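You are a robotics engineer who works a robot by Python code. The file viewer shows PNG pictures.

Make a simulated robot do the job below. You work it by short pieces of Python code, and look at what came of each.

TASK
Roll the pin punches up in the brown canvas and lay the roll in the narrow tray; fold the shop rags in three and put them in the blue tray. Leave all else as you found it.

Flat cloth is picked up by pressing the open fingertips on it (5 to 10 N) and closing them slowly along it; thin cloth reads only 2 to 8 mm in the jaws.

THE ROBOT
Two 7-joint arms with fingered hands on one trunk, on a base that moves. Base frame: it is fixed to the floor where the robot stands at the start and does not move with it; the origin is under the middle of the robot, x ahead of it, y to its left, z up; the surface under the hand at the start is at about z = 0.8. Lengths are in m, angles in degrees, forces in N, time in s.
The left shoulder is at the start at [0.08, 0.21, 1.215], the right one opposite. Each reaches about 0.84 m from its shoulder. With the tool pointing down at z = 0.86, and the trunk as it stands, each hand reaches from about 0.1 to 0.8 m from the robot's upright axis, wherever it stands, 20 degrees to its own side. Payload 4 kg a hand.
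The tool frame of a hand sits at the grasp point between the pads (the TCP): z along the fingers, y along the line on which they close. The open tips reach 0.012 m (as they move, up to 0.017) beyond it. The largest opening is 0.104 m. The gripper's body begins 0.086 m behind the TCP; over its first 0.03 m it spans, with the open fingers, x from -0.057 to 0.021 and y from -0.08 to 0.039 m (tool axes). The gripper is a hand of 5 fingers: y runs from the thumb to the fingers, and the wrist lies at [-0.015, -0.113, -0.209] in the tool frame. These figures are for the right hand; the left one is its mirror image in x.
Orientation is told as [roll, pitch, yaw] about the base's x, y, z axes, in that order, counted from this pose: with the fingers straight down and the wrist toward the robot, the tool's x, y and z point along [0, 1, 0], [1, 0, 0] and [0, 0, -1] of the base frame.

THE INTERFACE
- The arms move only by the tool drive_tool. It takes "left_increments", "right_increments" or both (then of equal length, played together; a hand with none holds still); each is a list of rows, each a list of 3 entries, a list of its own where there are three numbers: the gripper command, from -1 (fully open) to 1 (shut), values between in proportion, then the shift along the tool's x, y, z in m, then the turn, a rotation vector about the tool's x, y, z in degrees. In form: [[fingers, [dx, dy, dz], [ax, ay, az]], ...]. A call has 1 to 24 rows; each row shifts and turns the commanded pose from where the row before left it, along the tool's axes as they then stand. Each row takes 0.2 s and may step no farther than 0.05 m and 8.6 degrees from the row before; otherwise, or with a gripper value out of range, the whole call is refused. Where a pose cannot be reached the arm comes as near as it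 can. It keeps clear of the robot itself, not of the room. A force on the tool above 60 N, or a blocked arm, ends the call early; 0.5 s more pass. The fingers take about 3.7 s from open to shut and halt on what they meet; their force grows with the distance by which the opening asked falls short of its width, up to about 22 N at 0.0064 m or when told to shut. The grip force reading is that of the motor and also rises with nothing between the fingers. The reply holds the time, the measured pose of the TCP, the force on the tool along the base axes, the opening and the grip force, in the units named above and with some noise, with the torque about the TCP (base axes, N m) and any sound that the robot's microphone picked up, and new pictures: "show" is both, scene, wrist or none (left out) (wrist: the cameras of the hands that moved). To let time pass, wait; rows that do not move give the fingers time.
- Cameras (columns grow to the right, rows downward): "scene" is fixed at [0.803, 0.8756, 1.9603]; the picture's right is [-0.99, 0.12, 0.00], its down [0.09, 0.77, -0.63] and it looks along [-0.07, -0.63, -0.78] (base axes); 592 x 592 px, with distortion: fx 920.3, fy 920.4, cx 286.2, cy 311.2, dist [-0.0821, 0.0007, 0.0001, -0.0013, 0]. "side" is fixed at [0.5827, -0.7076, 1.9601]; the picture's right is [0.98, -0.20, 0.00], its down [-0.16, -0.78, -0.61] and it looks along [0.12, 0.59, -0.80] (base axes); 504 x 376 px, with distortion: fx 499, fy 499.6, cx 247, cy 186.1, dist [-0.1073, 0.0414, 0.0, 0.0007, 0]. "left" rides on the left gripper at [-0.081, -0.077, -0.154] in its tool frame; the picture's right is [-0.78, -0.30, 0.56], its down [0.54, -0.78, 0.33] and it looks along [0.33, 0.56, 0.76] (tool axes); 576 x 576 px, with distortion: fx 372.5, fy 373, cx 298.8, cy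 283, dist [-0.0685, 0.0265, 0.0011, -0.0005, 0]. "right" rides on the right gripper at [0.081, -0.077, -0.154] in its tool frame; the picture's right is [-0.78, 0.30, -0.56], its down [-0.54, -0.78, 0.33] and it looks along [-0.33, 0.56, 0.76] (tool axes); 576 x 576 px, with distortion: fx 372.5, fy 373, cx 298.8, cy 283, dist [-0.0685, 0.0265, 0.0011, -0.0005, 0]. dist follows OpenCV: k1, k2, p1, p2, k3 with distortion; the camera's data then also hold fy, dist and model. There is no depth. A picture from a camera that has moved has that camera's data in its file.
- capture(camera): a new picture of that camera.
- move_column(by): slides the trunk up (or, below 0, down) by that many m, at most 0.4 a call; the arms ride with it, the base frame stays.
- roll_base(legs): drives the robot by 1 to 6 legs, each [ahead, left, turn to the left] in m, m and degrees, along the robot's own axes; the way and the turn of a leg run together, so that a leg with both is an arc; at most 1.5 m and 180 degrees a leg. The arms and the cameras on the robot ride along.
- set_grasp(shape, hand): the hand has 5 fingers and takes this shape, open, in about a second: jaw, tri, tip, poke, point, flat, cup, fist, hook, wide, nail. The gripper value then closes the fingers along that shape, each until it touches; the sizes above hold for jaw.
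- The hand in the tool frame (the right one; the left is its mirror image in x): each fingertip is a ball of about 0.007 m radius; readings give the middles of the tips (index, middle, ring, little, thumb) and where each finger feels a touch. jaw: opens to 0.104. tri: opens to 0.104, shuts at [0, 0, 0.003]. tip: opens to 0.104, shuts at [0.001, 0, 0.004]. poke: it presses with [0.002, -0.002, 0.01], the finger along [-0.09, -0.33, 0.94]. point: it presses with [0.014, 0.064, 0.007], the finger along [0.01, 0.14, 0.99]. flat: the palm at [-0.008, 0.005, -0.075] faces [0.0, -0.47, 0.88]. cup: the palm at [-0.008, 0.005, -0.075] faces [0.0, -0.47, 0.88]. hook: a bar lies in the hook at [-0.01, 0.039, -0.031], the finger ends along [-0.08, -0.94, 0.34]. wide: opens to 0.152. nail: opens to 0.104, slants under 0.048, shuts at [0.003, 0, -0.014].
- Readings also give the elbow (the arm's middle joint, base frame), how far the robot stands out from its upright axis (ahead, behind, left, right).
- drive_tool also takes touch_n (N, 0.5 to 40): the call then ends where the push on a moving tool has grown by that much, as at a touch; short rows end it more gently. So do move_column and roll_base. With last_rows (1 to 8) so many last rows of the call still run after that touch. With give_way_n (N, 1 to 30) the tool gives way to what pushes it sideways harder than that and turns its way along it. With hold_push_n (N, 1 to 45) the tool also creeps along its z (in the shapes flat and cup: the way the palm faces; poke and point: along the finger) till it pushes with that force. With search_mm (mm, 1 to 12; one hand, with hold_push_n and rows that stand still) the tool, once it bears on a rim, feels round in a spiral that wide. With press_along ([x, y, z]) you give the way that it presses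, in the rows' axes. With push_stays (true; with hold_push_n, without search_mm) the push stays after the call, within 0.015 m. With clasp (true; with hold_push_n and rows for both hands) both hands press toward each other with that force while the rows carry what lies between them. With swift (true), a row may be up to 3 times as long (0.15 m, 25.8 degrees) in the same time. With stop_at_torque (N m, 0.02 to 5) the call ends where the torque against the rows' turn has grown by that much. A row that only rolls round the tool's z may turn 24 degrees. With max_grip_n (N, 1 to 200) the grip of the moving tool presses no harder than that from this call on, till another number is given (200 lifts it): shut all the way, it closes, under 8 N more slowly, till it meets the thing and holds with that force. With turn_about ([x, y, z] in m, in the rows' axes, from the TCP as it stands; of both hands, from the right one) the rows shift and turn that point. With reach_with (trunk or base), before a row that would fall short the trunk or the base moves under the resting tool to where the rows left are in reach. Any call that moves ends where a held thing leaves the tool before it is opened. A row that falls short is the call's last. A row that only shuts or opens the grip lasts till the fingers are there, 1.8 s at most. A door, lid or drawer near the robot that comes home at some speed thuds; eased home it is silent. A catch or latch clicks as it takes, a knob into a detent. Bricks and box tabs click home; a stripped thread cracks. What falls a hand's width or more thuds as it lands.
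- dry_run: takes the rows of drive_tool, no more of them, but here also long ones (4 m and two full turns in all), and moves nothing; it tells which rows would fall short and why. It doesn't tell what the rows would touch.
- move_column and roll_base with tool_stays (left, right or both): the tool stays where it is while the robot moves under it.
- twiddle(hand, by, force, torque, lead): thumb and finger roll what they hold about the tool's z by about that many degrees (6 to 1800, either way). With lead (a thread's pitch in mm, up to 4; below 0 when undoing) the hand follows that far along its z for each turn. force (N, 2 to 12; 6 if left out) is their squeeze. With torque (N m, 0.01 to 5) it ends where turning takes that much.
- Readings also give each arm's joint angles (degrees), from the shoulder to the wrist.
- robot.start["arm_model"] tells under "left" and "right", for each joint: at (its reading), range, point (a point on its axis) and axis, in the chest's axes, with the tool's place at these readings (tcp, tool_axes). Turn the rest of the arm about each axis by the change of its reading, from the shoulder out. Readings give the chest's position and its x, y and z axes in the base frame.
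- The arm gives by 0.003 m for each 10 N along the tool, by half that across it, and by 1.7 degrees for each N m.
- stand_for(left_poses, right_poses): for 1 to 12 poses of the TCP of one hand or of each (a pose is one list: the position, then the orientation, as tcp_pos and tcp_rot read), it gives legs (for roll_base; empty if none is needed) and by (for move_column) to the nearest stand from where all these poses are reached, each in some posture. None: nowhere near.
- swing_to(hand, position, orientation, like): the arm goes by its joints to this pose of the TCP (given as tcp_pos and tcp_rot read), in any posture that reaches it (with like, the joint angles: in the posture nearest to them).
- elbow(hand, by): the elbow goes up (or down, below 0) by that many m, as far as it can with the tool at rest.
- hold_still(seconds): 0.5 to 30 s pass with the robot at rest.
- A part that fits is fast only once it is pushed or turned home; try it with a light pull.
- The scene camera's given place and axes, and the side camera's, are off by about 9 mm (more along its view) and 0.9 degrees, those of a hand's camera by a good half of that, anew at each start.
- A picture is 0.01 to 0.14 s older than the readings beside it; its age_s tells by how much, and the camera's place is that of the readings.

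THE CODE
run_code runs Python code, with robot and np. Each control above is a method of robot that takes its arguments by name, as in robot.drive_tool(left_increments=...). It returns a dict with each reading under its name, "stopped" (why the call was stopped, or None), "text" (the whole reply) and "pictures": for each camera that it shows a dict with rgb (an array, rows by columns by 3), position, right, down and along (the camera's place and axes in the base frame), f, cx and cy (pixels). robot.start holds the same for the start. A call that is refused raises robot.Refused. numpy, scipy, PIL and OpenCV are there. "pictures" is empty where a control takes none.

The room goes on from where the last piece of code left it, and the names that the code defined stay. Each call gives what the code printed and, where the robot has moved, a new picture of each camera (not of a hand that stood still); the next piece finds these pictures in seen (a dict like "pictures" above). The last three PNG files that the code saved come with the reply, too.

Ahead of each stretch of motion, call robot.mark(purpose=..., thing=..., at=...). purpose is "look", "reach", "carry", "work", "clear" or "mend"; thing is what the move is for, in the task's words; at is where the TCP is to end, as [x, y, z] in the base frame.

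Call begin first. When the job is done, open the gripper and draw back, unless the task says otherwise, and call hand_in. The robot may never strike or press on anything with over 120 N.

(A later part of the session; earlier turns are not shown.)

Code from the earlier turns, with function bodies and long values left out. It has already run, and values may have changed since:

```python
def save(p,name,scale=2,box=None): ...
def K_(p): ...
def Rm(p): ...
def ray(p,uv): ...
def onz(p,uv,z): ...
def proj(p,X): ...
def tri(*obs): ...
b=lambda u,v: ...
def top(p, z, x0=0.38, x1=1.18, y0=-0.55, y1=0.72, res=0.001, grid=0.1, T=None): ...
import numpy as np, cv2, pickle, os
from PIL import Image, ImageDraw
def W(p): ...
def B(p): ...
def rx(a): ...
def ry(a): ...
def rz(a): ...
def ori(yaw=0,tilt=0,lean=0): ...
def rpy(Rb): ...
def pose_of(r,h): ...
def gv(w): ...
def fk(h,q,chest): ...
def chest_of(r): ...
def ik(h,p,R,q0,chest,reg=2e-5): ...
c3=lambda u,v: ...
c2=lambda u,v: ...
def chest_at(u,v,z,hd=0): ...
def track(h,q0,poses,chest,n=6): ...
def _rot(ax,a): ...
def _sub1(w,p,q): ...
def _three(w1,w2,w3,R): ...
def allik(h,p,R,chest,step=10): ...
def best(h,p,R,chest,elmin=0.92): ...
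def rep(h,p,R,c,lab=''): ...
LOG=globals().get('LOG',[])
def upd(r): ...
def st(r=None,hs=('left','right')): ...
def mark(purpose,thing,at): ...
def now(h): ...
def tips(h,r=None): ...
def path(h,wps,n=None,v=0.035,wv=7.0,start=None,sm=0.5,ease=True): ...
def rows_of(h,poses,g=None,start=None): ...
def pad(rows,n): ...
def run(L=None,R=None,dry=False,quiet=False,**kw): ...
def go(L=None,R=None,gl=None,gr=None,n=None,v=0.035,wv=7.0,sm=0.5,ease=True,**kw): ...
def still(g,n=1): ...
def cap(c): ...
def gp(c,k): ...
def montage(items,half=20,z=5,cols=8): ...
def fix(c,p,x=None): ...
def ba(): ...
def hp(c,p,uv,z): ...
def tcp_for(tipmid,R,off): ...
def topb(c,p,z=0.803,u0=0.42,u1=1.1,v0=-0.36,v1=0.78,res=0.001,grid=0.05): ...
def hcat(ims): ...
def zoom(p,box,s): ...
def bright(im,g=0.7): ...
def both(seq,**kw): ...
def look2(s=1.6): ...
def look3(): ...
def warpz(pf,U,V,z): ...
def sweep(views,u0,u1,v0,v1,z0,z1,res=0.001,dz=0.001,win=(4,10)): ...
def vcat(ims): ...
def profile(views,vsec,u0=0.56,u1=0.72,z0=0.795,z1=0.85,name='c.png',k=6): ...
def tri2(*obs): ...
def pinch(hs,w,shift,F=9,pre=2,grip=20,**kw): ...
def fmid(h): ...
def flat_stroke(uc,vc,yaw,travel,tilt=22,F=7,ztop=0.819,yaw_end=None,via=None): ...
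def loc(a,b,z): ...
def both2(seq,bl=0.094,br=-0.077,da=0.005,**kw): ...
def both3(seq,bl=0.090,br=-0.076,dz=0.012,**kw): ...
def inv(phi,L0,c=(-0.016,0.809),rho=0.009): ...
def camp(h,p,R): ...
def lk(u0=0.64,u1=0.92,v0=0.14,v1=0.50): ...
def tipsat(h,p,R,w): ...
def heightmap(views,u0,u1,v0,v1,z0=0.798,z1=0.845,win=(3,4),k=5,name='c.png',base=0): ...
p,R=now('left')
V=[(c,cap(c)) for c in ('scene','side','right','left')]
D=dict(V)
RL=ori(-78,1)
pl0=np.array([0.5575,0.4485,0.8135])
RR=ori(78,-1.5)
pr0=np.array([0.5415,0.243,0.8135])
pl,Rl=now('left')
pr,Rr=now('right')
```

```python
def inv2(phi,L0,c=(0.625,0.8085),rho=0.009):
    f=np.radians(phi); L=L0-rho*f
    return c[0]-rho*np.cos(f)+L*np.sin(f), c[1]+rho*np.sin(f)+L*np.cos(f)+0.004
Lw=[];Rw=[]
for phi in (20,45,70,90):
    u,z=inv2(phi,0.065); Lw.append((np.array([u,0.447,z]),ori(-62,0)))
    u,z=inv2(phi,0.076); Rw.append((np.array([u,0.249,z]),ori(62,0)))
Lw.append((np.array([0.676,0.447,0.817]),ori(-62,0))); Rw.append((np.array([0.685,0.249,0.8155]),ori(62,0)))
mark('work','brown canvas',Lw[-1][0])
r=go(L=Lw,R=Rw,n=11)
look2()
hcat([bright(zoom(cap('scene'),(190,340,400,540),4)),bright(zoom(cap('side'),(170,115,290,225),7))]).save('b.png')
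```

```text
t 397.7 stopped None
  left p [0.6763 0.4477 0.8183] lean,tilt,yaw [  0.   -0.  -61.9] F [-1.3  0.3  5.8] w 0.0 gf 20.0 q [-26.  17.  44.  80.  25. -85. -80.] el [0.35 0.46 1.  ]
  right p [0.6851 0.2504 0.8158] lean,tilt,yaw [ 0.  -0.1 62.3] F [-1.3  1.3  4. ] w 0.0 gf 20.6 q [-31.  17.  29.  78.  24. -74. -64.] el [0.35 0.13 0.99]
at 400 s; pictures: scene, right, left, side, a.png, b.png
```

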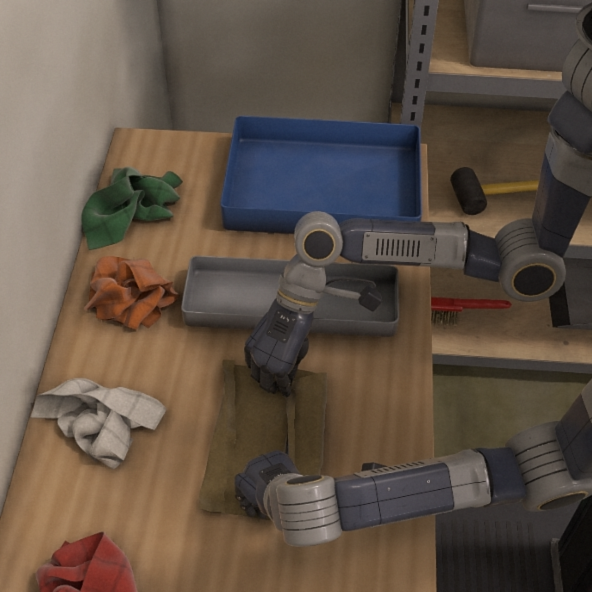

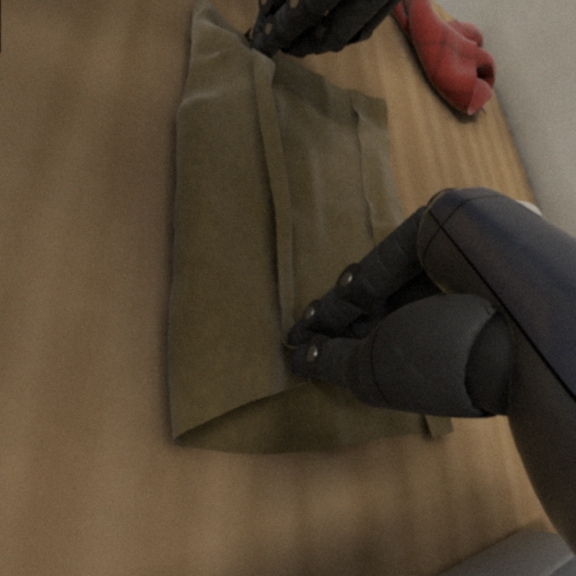

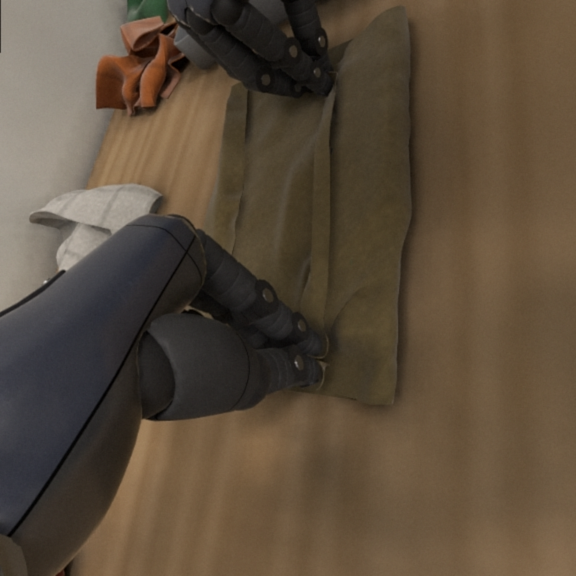

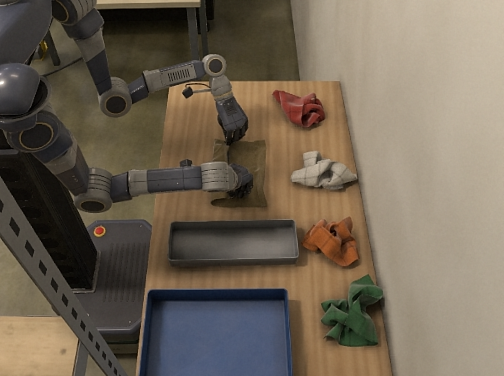

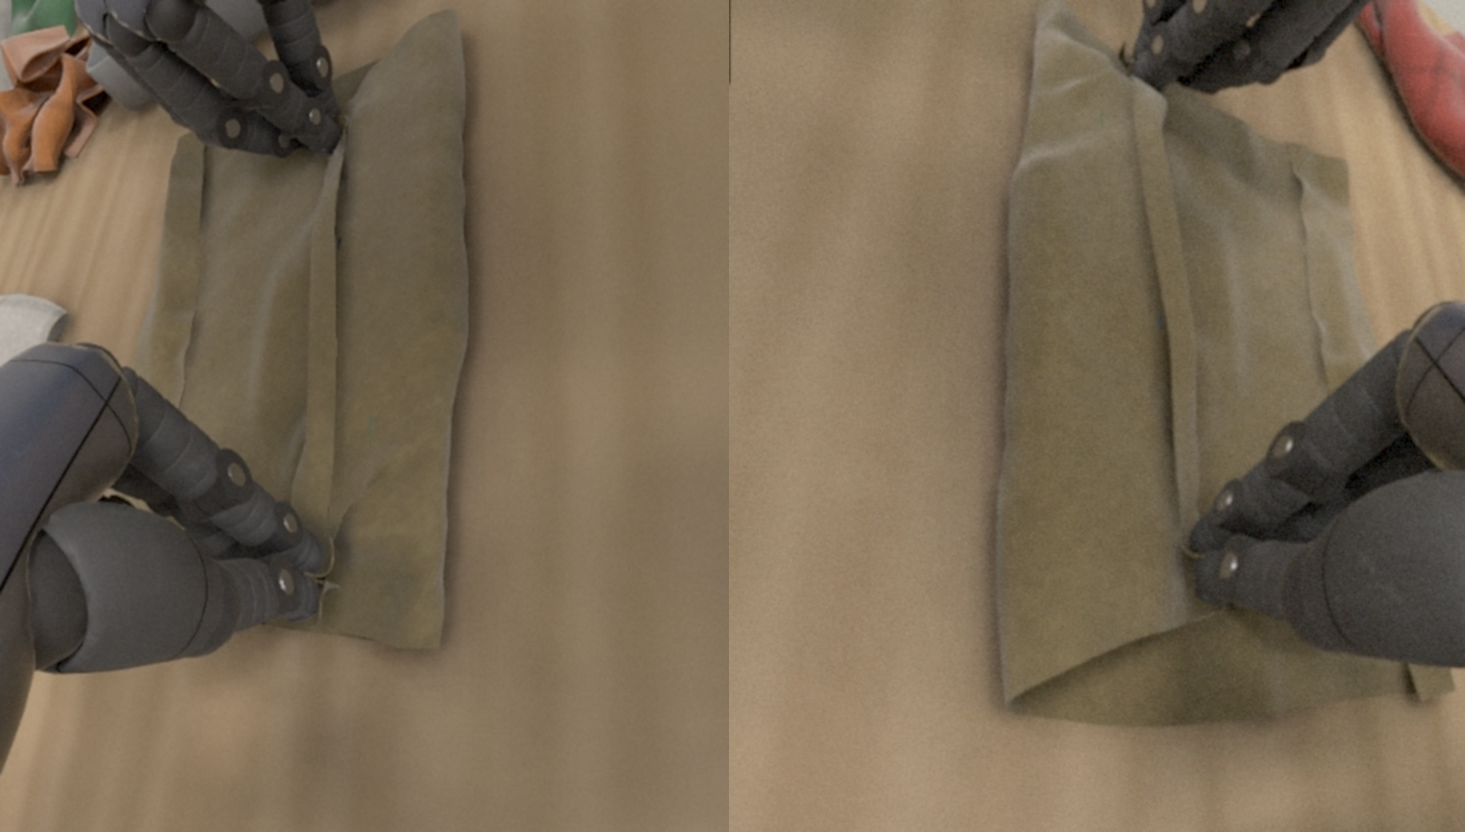

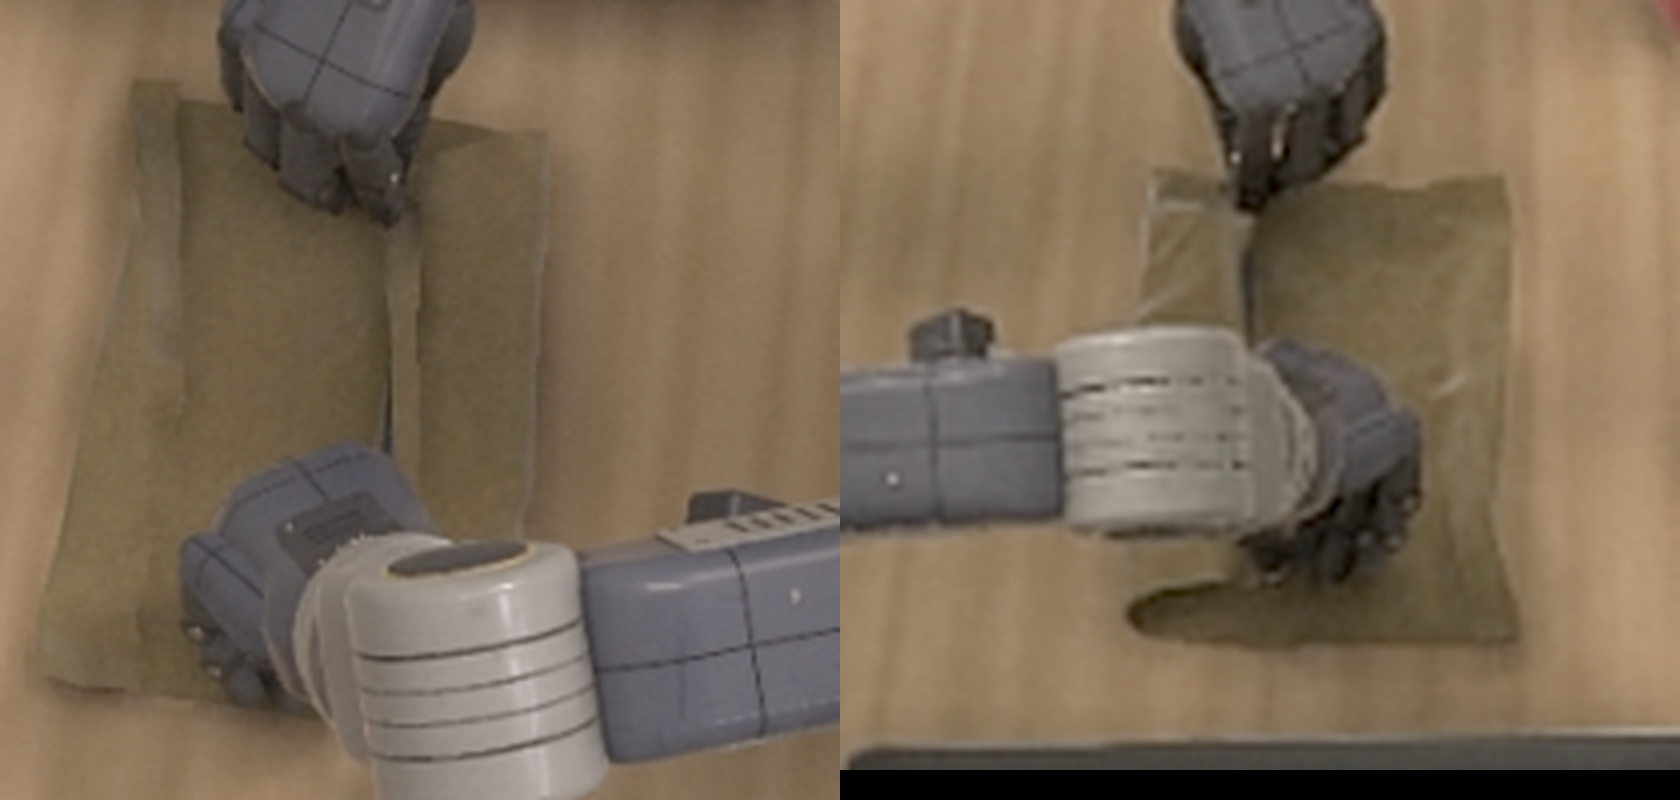

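```python
r=run([[gv(0.022),[0,0,0],[0,0,0]]],[[gv(0.022),[0,0,0],[0,0,0]]],quiet=True)
pl,Rl=now('left'); pr,Rr=now('right')
mark('reach','brown canvas',[0.76,0.45,0.87])
r=go(L=[(pl+[0.012,0.003,0.012],Rl),(np.array([0.72,0.455,0.86]),ori(-48,0)),(np.array([0.745,0.46,0.87]),ori(-35,0))],R=[(pr+[0.012,-0.003,0.012],Rr),(np.array([0.72,0.235,0.86]),ori(48,0)),(np.array([0.745,0.22,0.87]),ori(35,0))],v=0.025)
lk(0.58,0.84,0.17,0.50)
```

```text
t 407.3 stopped None
  left p [0.7445 0.4599 0.8662] lean,tilt,yaw [ -0.1   0.1 -35. ] F [-2.  -0.9  1.3] w 0.0219 gf 0.1 q [-28.  24.  44.  83.  13. -77. -53.] el [0.38 0.45 1.01]
  right p [0.7455 0.2196 0.8697] lean,tilt,yaw [ 0.1  0.3 35.1] F [1.8 1.7 2.5] w 0.0224 gf 0.1 q [-31.  22.  31.  83.  11. -71. -37.] el [0.37 0.15 1.  ]
at 407 s; pictures: scene, right, left, side, a.png, b.png
```

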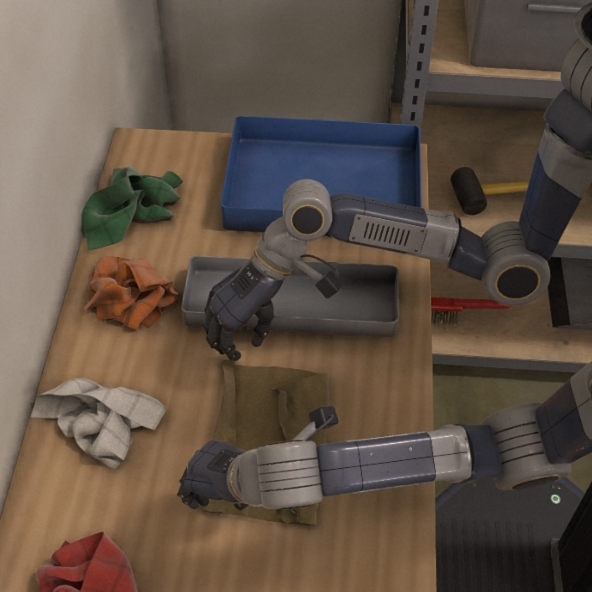

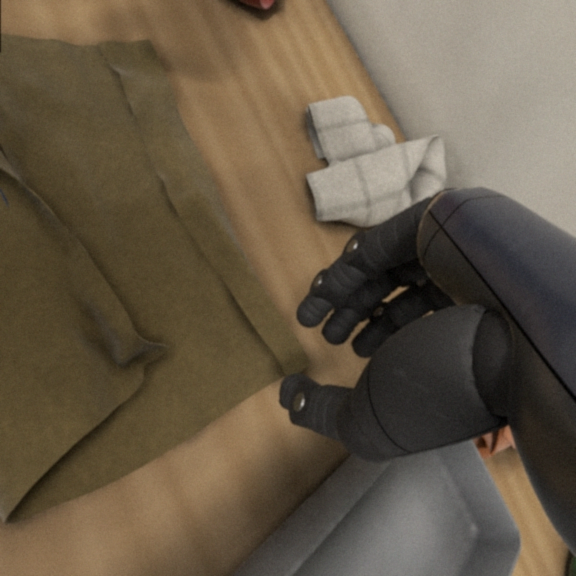

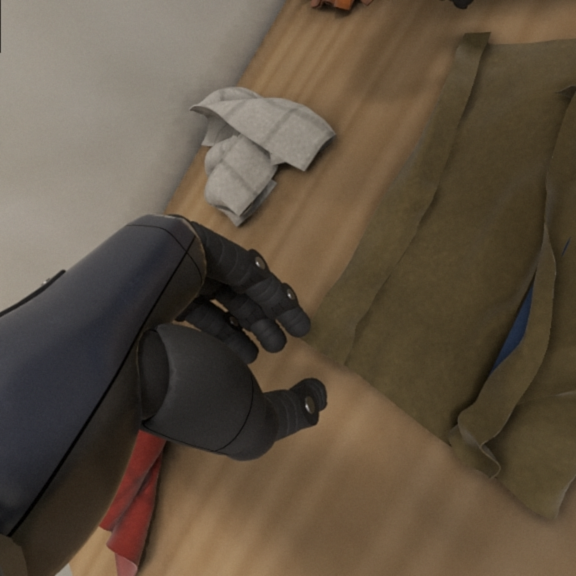

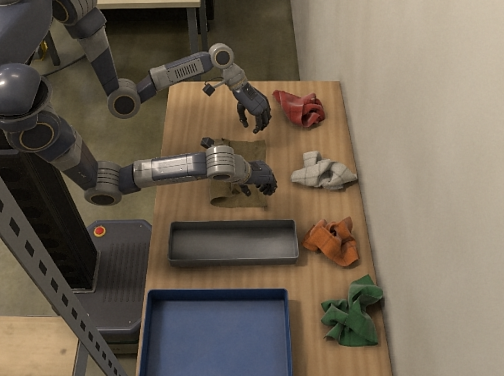

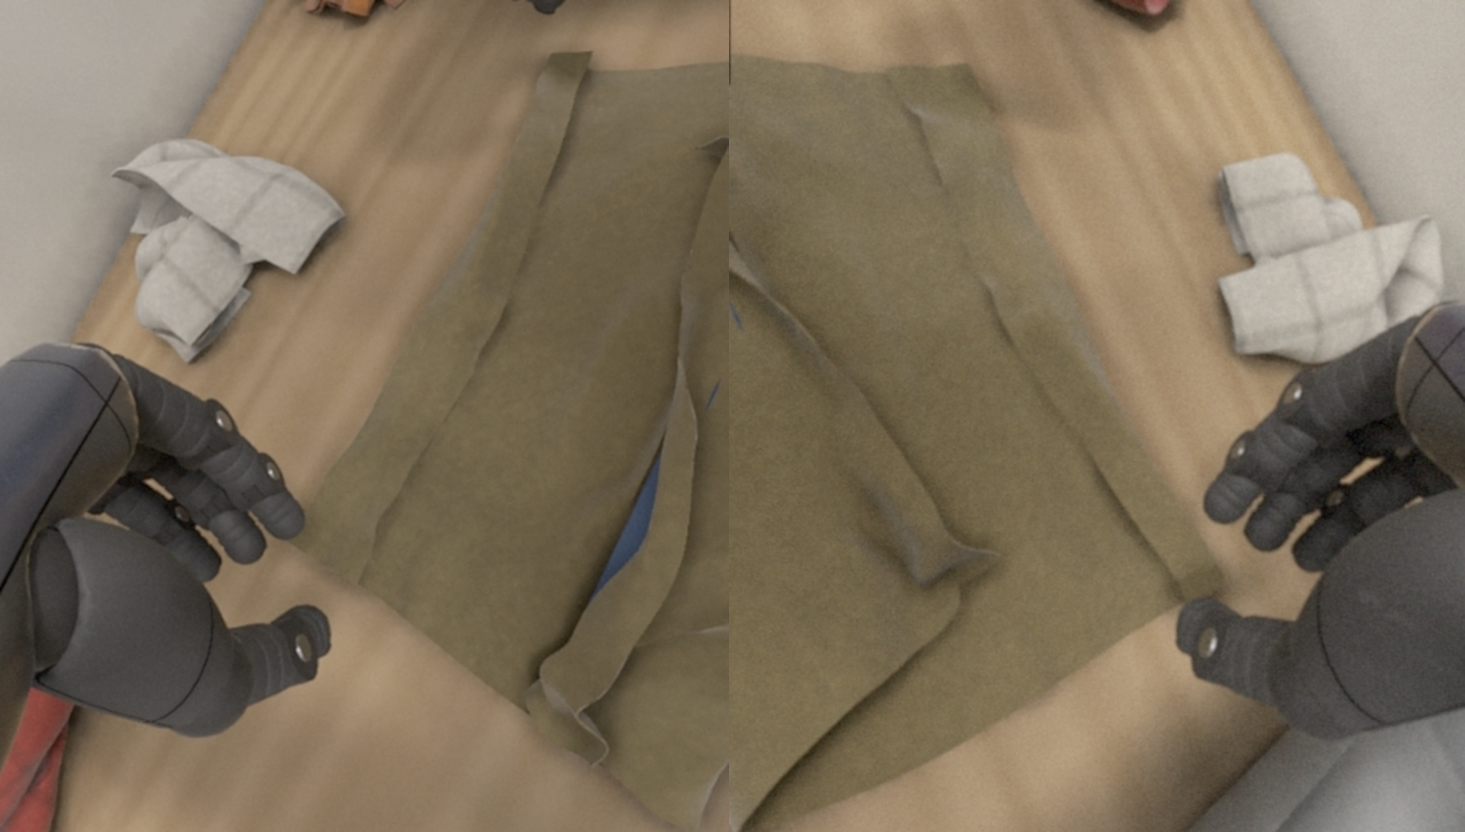

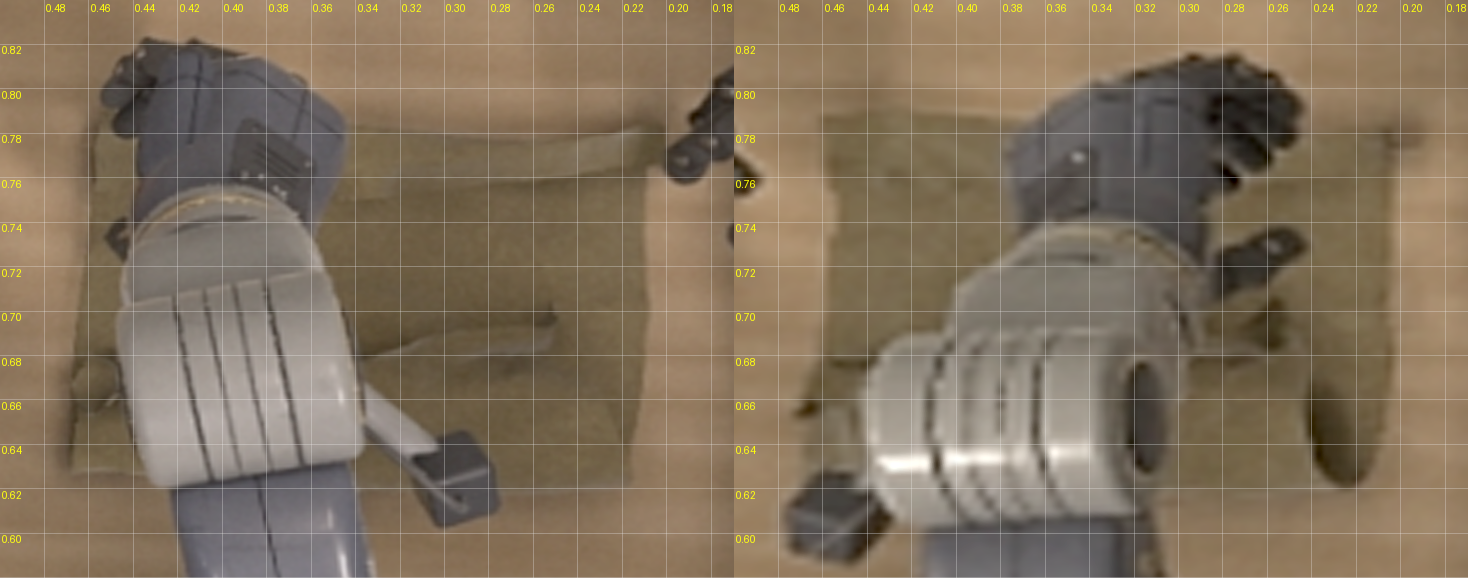

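```python
import time, inspect
st()
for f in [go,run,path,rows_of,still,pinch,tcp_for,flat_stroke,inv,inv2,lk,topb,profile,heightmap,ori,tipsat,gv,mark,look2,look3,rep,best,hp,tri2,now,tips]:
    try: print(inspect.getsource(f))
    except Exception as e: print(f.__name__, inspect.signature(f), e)
lk(0.52,0.88,0.14,0.54)
```

```text
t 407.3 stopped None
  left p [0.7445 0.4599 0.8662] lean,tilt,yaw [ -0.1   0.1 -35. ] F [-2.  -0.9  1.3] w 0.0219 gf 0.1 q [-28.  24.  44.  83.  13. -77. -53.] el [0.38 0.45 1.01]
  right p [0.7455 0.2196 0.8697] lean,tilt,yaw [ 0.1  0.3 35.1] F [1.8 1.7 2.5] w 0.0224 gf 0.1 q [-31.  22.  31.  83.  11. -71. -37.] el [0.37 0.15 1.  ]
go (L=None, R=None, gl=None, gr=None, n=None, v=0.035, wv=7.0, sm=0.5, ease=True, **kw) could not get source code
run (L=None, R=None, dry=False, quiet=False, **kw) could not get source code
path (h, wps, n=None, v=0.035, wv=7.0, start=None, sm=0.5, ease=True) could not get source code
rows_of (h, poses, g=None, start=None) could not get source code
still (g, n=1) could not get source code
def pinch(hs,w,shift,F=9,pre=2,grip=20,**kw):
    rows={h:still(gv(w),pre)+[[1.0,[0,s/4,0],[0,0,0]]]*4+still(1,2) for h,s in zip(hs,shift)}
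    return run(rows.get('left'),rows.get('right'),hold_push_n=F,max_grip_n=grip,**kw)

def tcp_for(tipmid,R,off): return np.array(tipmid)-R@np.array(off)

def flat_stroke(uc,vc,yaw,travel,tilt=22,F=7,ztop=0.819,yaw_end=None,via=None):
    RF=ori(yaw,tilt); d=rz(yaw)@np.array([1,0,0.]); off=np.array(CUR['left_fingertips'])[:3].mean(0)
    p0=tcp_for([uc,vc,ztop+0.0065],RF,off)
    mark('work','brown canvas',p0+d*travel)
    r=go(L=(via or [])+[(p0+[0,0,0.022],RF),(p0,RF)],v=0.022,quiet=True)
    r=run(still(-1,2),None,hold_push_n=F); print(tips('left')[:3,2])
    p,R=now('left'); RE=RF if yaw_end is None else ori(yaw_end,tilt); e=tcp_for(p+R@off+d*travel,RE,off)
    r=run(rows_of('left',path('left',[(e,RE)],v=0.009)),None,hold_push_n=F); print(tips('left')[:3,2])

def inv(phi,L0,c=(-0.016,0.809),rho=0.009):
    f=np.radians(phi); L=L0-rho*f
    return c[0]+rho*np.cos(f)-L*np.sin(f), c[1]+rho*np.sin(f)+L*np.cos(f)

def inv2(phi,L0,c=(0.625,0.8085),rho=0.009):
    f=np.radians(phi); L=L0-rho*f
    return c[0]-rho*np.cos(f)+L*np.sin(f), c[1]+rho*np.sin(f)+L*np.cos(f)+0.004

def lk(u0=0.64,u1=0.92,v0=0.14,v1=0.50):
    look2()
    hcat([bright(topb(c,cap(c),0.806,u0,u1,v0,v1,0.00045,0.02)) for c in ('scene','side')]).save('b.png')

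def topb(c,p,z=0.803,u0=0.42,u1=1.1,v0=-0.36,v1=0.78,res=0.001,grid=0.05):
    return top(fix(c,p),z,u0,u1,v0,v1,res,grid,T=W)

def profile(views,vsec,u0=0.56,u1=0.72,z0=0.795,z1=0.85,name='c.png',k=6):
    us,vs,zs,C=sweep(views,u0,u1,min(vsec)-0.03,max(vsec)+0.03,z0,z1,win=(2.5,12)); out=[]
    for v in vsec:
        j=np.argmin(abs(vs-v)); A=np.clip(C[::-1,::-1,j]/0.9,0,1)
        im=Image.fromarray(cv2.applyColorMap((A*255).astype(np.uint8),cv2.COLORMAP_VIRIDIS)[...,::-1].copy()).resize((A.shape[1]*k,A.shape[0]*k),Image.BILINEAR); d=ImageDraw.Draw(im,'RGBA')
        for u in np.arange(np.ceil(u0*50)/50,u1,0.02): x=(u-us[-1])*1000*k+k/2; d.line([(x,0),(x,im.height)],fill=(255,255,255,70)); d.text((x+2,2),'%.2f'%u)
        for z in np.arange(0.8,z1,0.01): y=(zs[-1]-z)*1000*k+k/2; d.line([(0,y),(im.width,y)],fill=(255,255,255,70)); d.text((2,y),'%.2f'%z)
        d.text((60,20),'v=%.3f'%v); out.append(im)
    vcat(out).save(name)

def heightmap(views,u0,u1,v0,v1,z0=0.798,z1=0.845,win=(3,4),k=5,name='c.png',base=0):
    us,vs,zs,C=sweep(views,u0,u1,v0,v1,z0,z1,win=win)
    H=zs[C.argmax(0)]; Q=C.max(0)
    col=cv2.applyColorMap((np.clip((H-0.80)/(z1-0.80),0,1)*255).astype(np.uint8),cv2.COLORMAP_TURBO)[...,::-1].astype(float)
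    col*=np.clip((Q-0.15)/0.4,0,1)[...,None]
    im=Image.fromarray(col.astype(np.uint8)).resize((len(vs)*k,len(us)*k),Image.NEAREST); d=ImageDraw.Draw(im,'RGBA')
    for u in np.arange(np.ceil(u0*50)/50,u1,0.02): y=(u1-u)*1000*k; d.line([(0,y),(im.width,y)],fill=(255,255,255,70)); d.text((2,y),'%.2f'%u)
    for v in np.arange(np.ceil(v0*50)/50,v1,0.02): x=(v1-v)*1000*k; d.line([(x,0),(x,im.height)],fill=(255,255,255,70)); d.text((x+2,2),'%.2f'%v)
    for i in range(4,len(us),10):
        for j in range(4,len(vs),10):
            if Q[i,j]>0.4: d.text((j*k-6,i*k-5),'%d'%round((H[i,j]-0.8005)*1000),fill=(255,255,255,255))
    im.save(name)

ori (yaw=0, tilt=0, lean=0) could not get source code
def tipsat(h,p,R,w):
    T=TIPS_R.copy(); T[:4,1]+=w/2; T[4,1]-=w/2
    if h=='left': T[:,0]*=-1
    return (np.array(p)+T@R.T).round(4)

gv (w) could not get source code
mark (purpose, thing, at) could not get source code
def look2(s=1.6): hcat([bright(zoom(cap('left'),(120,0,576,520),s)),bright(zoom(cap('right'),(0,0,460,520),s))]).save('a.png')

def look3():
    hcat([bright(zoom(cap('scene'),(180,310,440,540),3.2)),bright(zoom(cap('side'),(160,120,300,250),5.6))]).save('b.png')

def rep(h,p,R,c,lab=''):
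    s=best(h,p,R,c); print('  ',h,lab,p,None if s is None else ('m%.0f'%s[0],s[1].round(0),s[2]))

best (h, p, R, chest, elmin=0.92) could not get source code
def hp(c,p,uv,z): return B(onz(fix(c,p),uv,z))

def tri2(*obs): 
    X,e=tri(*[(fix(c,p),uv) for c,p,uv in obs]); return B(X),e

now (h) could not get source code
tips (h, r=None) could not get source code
at 407 s; pictures: a.png, b.png
```

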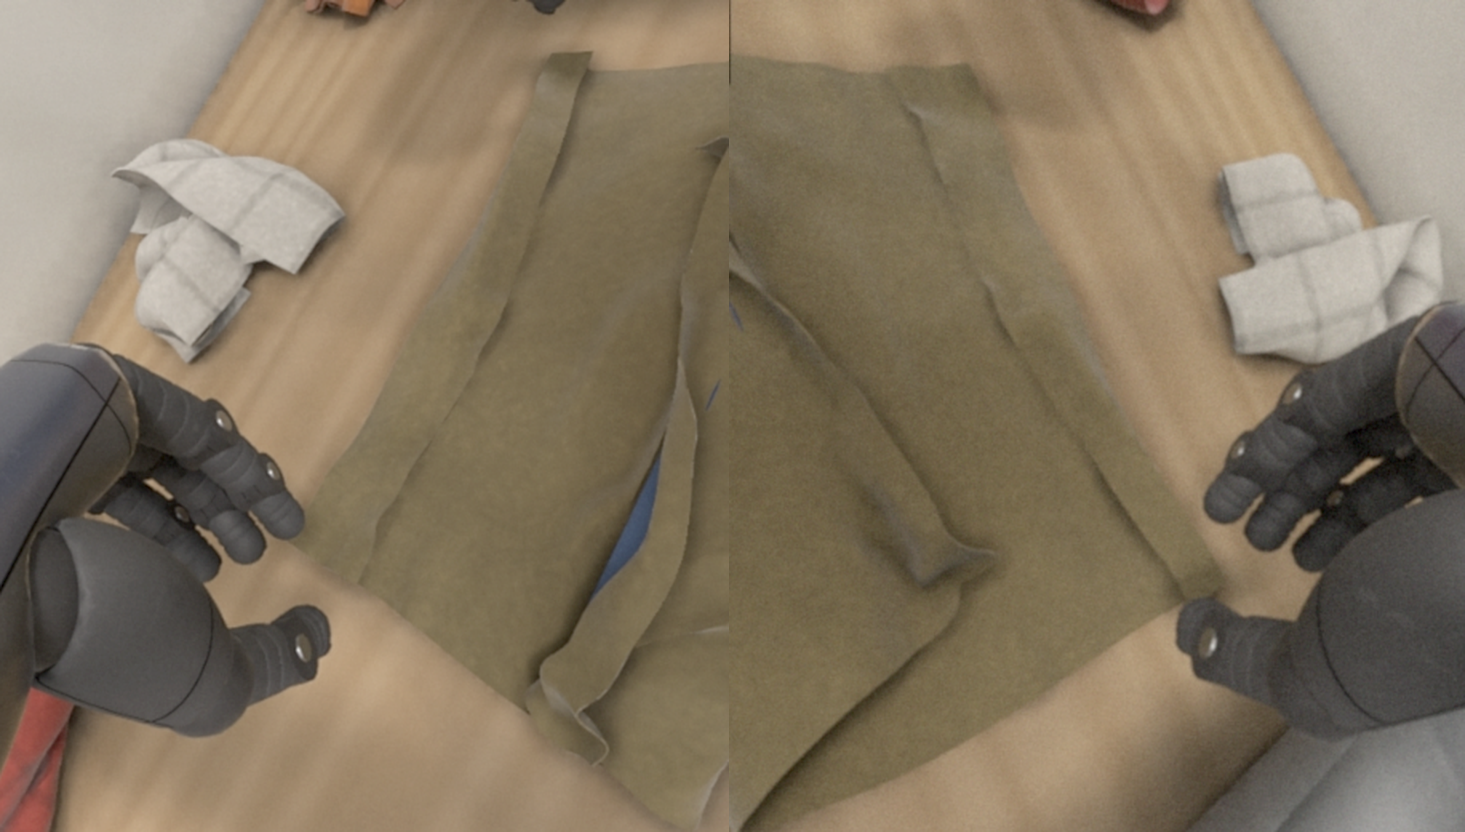

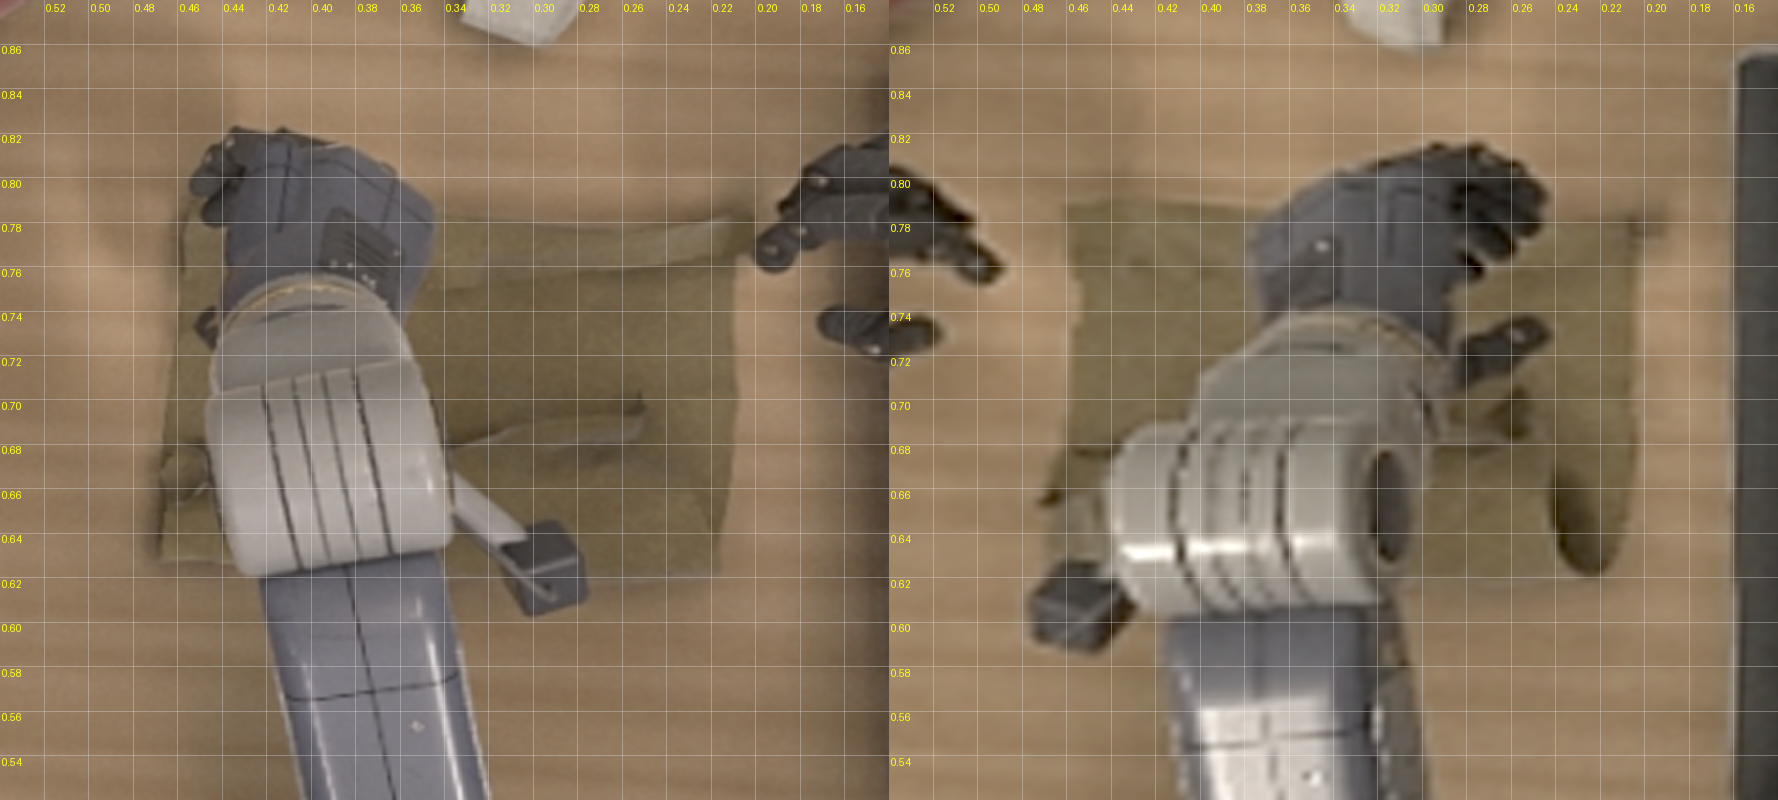

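```python
pl,pr=cap('left'),cap('right')
hcat([bright(topb('left',pl,0.803,0.60,0.82,0.18,0.50,0.00036,0.02)),bright(topb('right',pr,0.803,0.60,0.82,0.18,0.50,0.00036,0.02))]).save('a.png')
views=[('left',pl),('right',pr)]
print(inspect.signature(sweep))
try:
    heightmap(views,0.60,0.81,0.19,0.48,name='b.png')
except Exception as e: print(e)
hcat([bright(zoom(cap('scene'),(0,0,592,592),1.5)),bright(zoom(cap('side'),(0,0,504,376),1.8))]).save('c.png')
print(tips('left'),tips('right'))
for x in LOG[-12:]: print(x)
```

```text
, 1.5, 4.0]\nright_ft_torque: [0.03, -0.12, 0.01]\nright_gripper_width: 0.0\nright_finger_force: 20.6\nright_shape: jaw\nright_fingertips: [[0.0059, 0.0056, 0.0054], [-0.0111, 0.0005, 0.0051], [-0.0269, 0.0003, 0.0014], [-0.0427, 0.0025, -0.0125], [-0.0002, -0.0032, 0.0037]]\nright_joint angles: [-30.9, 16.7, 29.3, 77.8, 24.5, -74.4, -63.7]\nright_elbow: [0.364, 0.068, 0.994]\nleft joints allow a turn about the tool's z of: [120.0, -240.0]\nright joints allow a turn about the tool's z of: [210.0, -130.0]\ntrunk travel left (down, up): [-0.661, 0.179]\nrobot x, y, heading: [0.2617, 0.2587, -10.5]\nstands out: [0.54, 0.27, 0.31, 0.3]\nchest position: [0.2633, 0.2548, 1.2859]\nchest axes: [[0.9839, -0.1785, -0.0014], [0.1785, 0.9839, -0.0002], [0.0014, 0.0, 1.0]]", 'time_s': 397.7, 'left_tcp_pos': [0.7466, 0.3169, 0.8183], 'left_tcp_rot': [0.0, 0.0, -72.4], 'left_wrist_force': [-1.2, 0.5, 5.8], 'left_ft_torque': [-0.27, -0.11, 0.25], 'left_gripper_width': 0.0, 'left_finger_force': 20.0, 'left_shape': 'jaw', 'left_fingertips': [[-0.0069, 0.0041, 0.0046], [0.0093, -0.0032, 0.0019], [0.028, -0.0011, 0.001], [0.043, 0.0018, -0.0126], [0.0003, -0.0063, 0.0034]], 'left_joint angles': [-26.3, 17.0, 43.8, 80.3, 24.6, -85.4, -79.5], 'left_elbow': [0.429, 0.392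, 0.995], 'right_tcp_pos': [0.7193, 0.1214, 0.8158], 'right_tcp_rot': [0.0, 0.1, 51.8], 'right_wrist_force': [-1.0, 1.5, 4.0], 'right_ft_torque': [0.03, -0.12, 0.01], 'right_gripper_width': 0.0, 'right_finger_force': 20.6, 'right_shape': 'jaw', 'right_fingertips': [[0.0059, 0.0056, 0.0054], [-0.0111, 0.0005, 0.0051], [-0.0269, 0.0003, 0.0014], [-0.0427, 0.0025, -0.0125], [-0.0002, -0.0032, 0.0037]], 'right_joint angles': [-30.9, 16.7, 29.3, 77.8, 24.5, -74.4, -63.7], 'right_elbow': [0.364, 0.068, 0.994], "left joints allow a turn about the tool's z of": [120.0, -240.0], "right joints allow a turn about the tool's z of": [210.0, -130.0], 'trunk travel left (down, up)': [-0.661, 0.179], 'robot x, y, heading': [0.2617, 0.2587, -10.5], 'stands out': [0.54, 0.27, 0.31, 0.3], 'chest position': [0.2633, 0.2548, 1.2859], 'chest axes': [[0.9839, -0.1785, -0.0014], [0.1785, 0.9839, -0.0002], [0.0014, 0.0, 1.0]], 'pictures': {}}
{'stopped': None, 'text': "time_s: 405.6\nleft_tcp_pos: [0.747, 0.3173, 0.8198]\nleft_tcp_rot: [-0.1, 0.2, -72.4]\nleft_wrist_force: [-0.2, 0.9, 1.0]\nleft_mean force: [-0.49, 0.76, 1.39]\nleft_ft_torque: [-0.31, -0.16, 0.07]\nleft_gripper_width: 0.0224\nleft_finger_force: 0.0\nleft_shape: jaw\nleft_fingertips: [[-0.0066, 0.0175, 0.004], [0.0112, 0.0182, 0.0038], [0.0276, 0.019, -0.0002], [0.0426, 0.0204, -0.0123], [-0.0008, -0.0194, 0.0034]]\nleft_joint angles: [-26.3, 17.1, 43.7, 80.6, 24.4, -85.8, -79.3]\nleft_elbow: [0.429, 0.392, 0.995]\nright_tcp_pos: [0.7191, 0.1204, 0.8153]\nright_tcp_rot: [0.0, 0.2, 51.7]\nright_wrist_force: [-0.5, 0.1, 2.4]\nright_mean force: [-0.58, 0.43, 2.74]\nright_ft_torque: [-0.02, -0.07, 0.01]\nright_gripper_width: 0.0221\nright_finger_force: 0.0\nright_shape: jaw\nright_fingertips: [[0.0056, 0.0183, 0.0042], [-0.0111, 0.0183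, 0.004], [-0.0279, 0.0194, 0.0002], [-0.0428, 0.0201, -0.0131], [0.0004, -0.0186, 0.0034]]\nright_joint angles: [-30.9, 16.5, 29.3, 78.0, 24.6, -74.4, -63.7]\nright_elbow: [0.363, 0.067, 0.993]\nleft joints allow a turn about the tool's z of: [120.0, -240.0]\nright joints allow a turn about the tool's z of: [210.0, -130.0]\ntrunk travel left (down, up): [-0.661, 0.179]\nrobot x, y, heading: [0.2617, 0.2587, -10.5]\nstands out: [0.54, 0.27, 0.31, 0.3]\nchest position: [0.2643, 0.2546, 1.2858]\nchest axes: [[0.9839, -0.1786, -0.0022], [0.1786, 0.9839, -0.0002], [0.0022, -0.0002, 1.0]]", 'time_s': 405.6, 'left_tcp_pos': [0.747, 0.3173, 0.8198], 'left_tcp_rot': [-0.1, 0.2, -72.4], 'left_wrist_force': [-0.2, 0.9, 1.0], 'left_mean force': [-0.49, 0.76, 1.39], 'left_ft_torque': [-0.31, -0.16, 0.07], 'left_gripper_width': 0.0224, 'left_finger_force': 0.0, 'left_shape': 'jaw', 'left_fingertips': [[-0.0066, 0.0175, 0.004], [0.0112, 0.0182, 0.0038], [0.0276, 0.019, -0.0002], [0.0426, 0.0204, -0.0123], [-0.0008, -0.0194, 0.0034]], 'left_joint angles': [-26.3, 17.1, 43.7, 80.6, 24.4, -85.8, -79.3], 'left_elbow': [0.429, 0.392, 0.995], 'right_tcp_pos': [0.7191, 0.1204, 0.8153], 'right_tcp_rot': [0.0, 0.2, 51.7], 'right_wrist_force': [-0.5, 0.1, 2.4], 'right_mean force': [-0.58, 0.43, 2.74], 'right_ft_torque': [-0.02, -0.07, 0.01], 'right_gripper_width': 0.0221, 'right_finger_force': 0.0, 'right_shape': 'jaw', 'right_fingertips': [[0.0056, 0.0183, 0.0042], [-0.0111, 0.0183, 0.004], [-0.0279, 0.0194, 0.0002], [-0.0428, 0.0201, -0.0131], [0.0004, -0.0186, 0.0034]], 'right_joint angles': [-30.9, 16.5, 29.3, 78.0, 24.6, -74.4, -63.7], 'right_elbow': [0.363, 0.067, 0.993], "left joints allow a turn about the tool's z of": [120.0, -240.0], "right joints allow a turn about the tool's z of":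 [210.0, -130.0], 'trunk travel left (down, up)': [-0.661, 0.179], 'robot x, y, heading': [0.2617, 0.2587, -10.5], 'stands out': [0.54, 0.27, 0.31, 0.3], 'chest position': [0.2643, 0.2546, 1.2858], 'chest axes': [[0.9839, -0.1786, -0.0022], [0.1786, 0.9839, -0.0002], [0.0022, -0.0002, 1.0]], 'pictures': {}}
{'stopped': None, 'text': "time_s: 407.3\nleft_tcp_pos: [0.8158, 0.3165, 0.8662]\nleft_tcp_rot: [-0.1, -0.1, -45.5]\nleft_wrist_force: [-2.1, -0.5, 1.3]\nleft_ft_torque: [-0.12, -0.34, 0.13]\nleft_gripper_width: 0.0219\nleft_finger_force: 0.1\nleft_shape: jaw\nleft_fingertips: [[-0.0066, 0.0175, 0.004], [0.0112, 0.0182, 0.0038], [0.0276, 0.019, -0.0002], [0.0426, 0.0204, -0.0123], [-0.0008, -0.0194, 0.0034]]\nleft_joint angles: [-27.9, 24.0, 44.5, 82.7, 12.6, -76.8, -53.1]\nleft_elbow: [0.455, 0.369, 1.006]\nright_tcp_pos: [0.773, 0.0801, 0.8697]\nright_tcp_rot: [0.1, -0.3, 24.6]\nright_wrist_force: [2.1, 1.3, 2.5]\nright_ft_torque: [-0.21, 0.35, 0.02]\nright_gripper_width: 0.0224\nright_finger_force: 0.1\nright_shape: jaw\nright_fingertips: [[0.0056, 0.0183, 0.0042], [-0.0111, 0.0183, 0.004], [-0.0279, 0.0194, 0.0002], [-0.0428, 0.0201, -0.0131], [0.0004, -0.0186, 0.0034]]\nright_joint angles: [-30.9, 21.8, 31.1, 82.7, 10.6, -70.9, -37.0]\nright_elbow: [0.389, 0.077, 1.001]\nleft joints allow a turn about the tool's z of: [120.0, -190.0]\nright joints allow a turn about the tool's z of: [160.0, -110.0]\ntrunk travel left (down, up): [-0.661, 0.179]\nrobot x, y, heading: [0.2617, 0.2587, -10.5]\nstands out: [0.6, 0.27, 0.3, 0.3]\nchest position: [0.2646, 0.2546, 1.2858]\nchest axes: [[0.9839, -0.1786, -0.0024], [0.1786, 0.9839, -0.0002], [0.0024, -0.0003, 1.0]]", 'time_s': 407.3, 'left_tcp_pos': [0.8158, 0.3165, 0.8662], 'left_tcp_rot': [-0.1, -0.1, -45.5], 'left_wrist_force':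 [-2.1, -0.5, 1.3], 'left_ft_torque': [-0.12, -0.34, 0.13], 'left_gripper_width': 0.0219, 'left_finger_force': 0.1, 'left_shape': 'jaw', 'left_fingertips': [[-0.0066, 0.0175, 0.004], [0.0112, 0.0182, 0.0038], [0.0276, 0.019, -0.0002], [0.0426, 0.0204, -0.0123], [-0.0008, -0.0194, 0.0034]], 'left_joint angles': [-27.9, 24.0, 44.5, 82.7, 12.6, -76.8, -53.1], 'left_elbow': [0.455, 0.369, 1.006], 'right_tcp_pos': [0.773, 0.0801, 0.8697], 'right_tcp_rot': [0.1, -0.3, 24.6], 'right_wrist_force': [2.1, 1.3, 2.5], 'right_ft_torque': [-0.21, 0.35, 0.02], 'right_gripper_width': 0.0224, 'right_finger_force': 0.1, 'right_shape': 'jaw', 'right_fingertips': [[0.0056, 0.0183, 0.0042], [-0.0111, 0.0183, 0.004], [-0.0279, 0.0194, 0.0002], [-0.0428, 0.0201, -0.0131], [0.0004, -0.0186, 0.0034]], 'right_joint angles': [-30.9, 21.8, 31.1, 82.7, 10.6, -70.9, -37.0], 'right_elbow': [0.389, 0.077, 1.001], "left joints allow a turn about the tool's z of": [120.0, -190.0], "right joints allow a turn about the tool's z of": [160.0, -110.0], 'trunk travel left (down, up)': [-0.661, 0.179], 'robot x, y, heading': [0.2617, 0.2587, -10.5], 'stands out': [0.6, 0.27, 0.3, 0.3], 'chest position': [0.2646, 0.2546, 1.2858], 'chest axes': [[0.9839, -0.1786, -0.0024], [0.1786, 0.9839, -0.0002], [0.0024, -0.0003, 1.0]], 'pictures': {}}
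at 407 s; pictures: a.png, b.png, c.png
```

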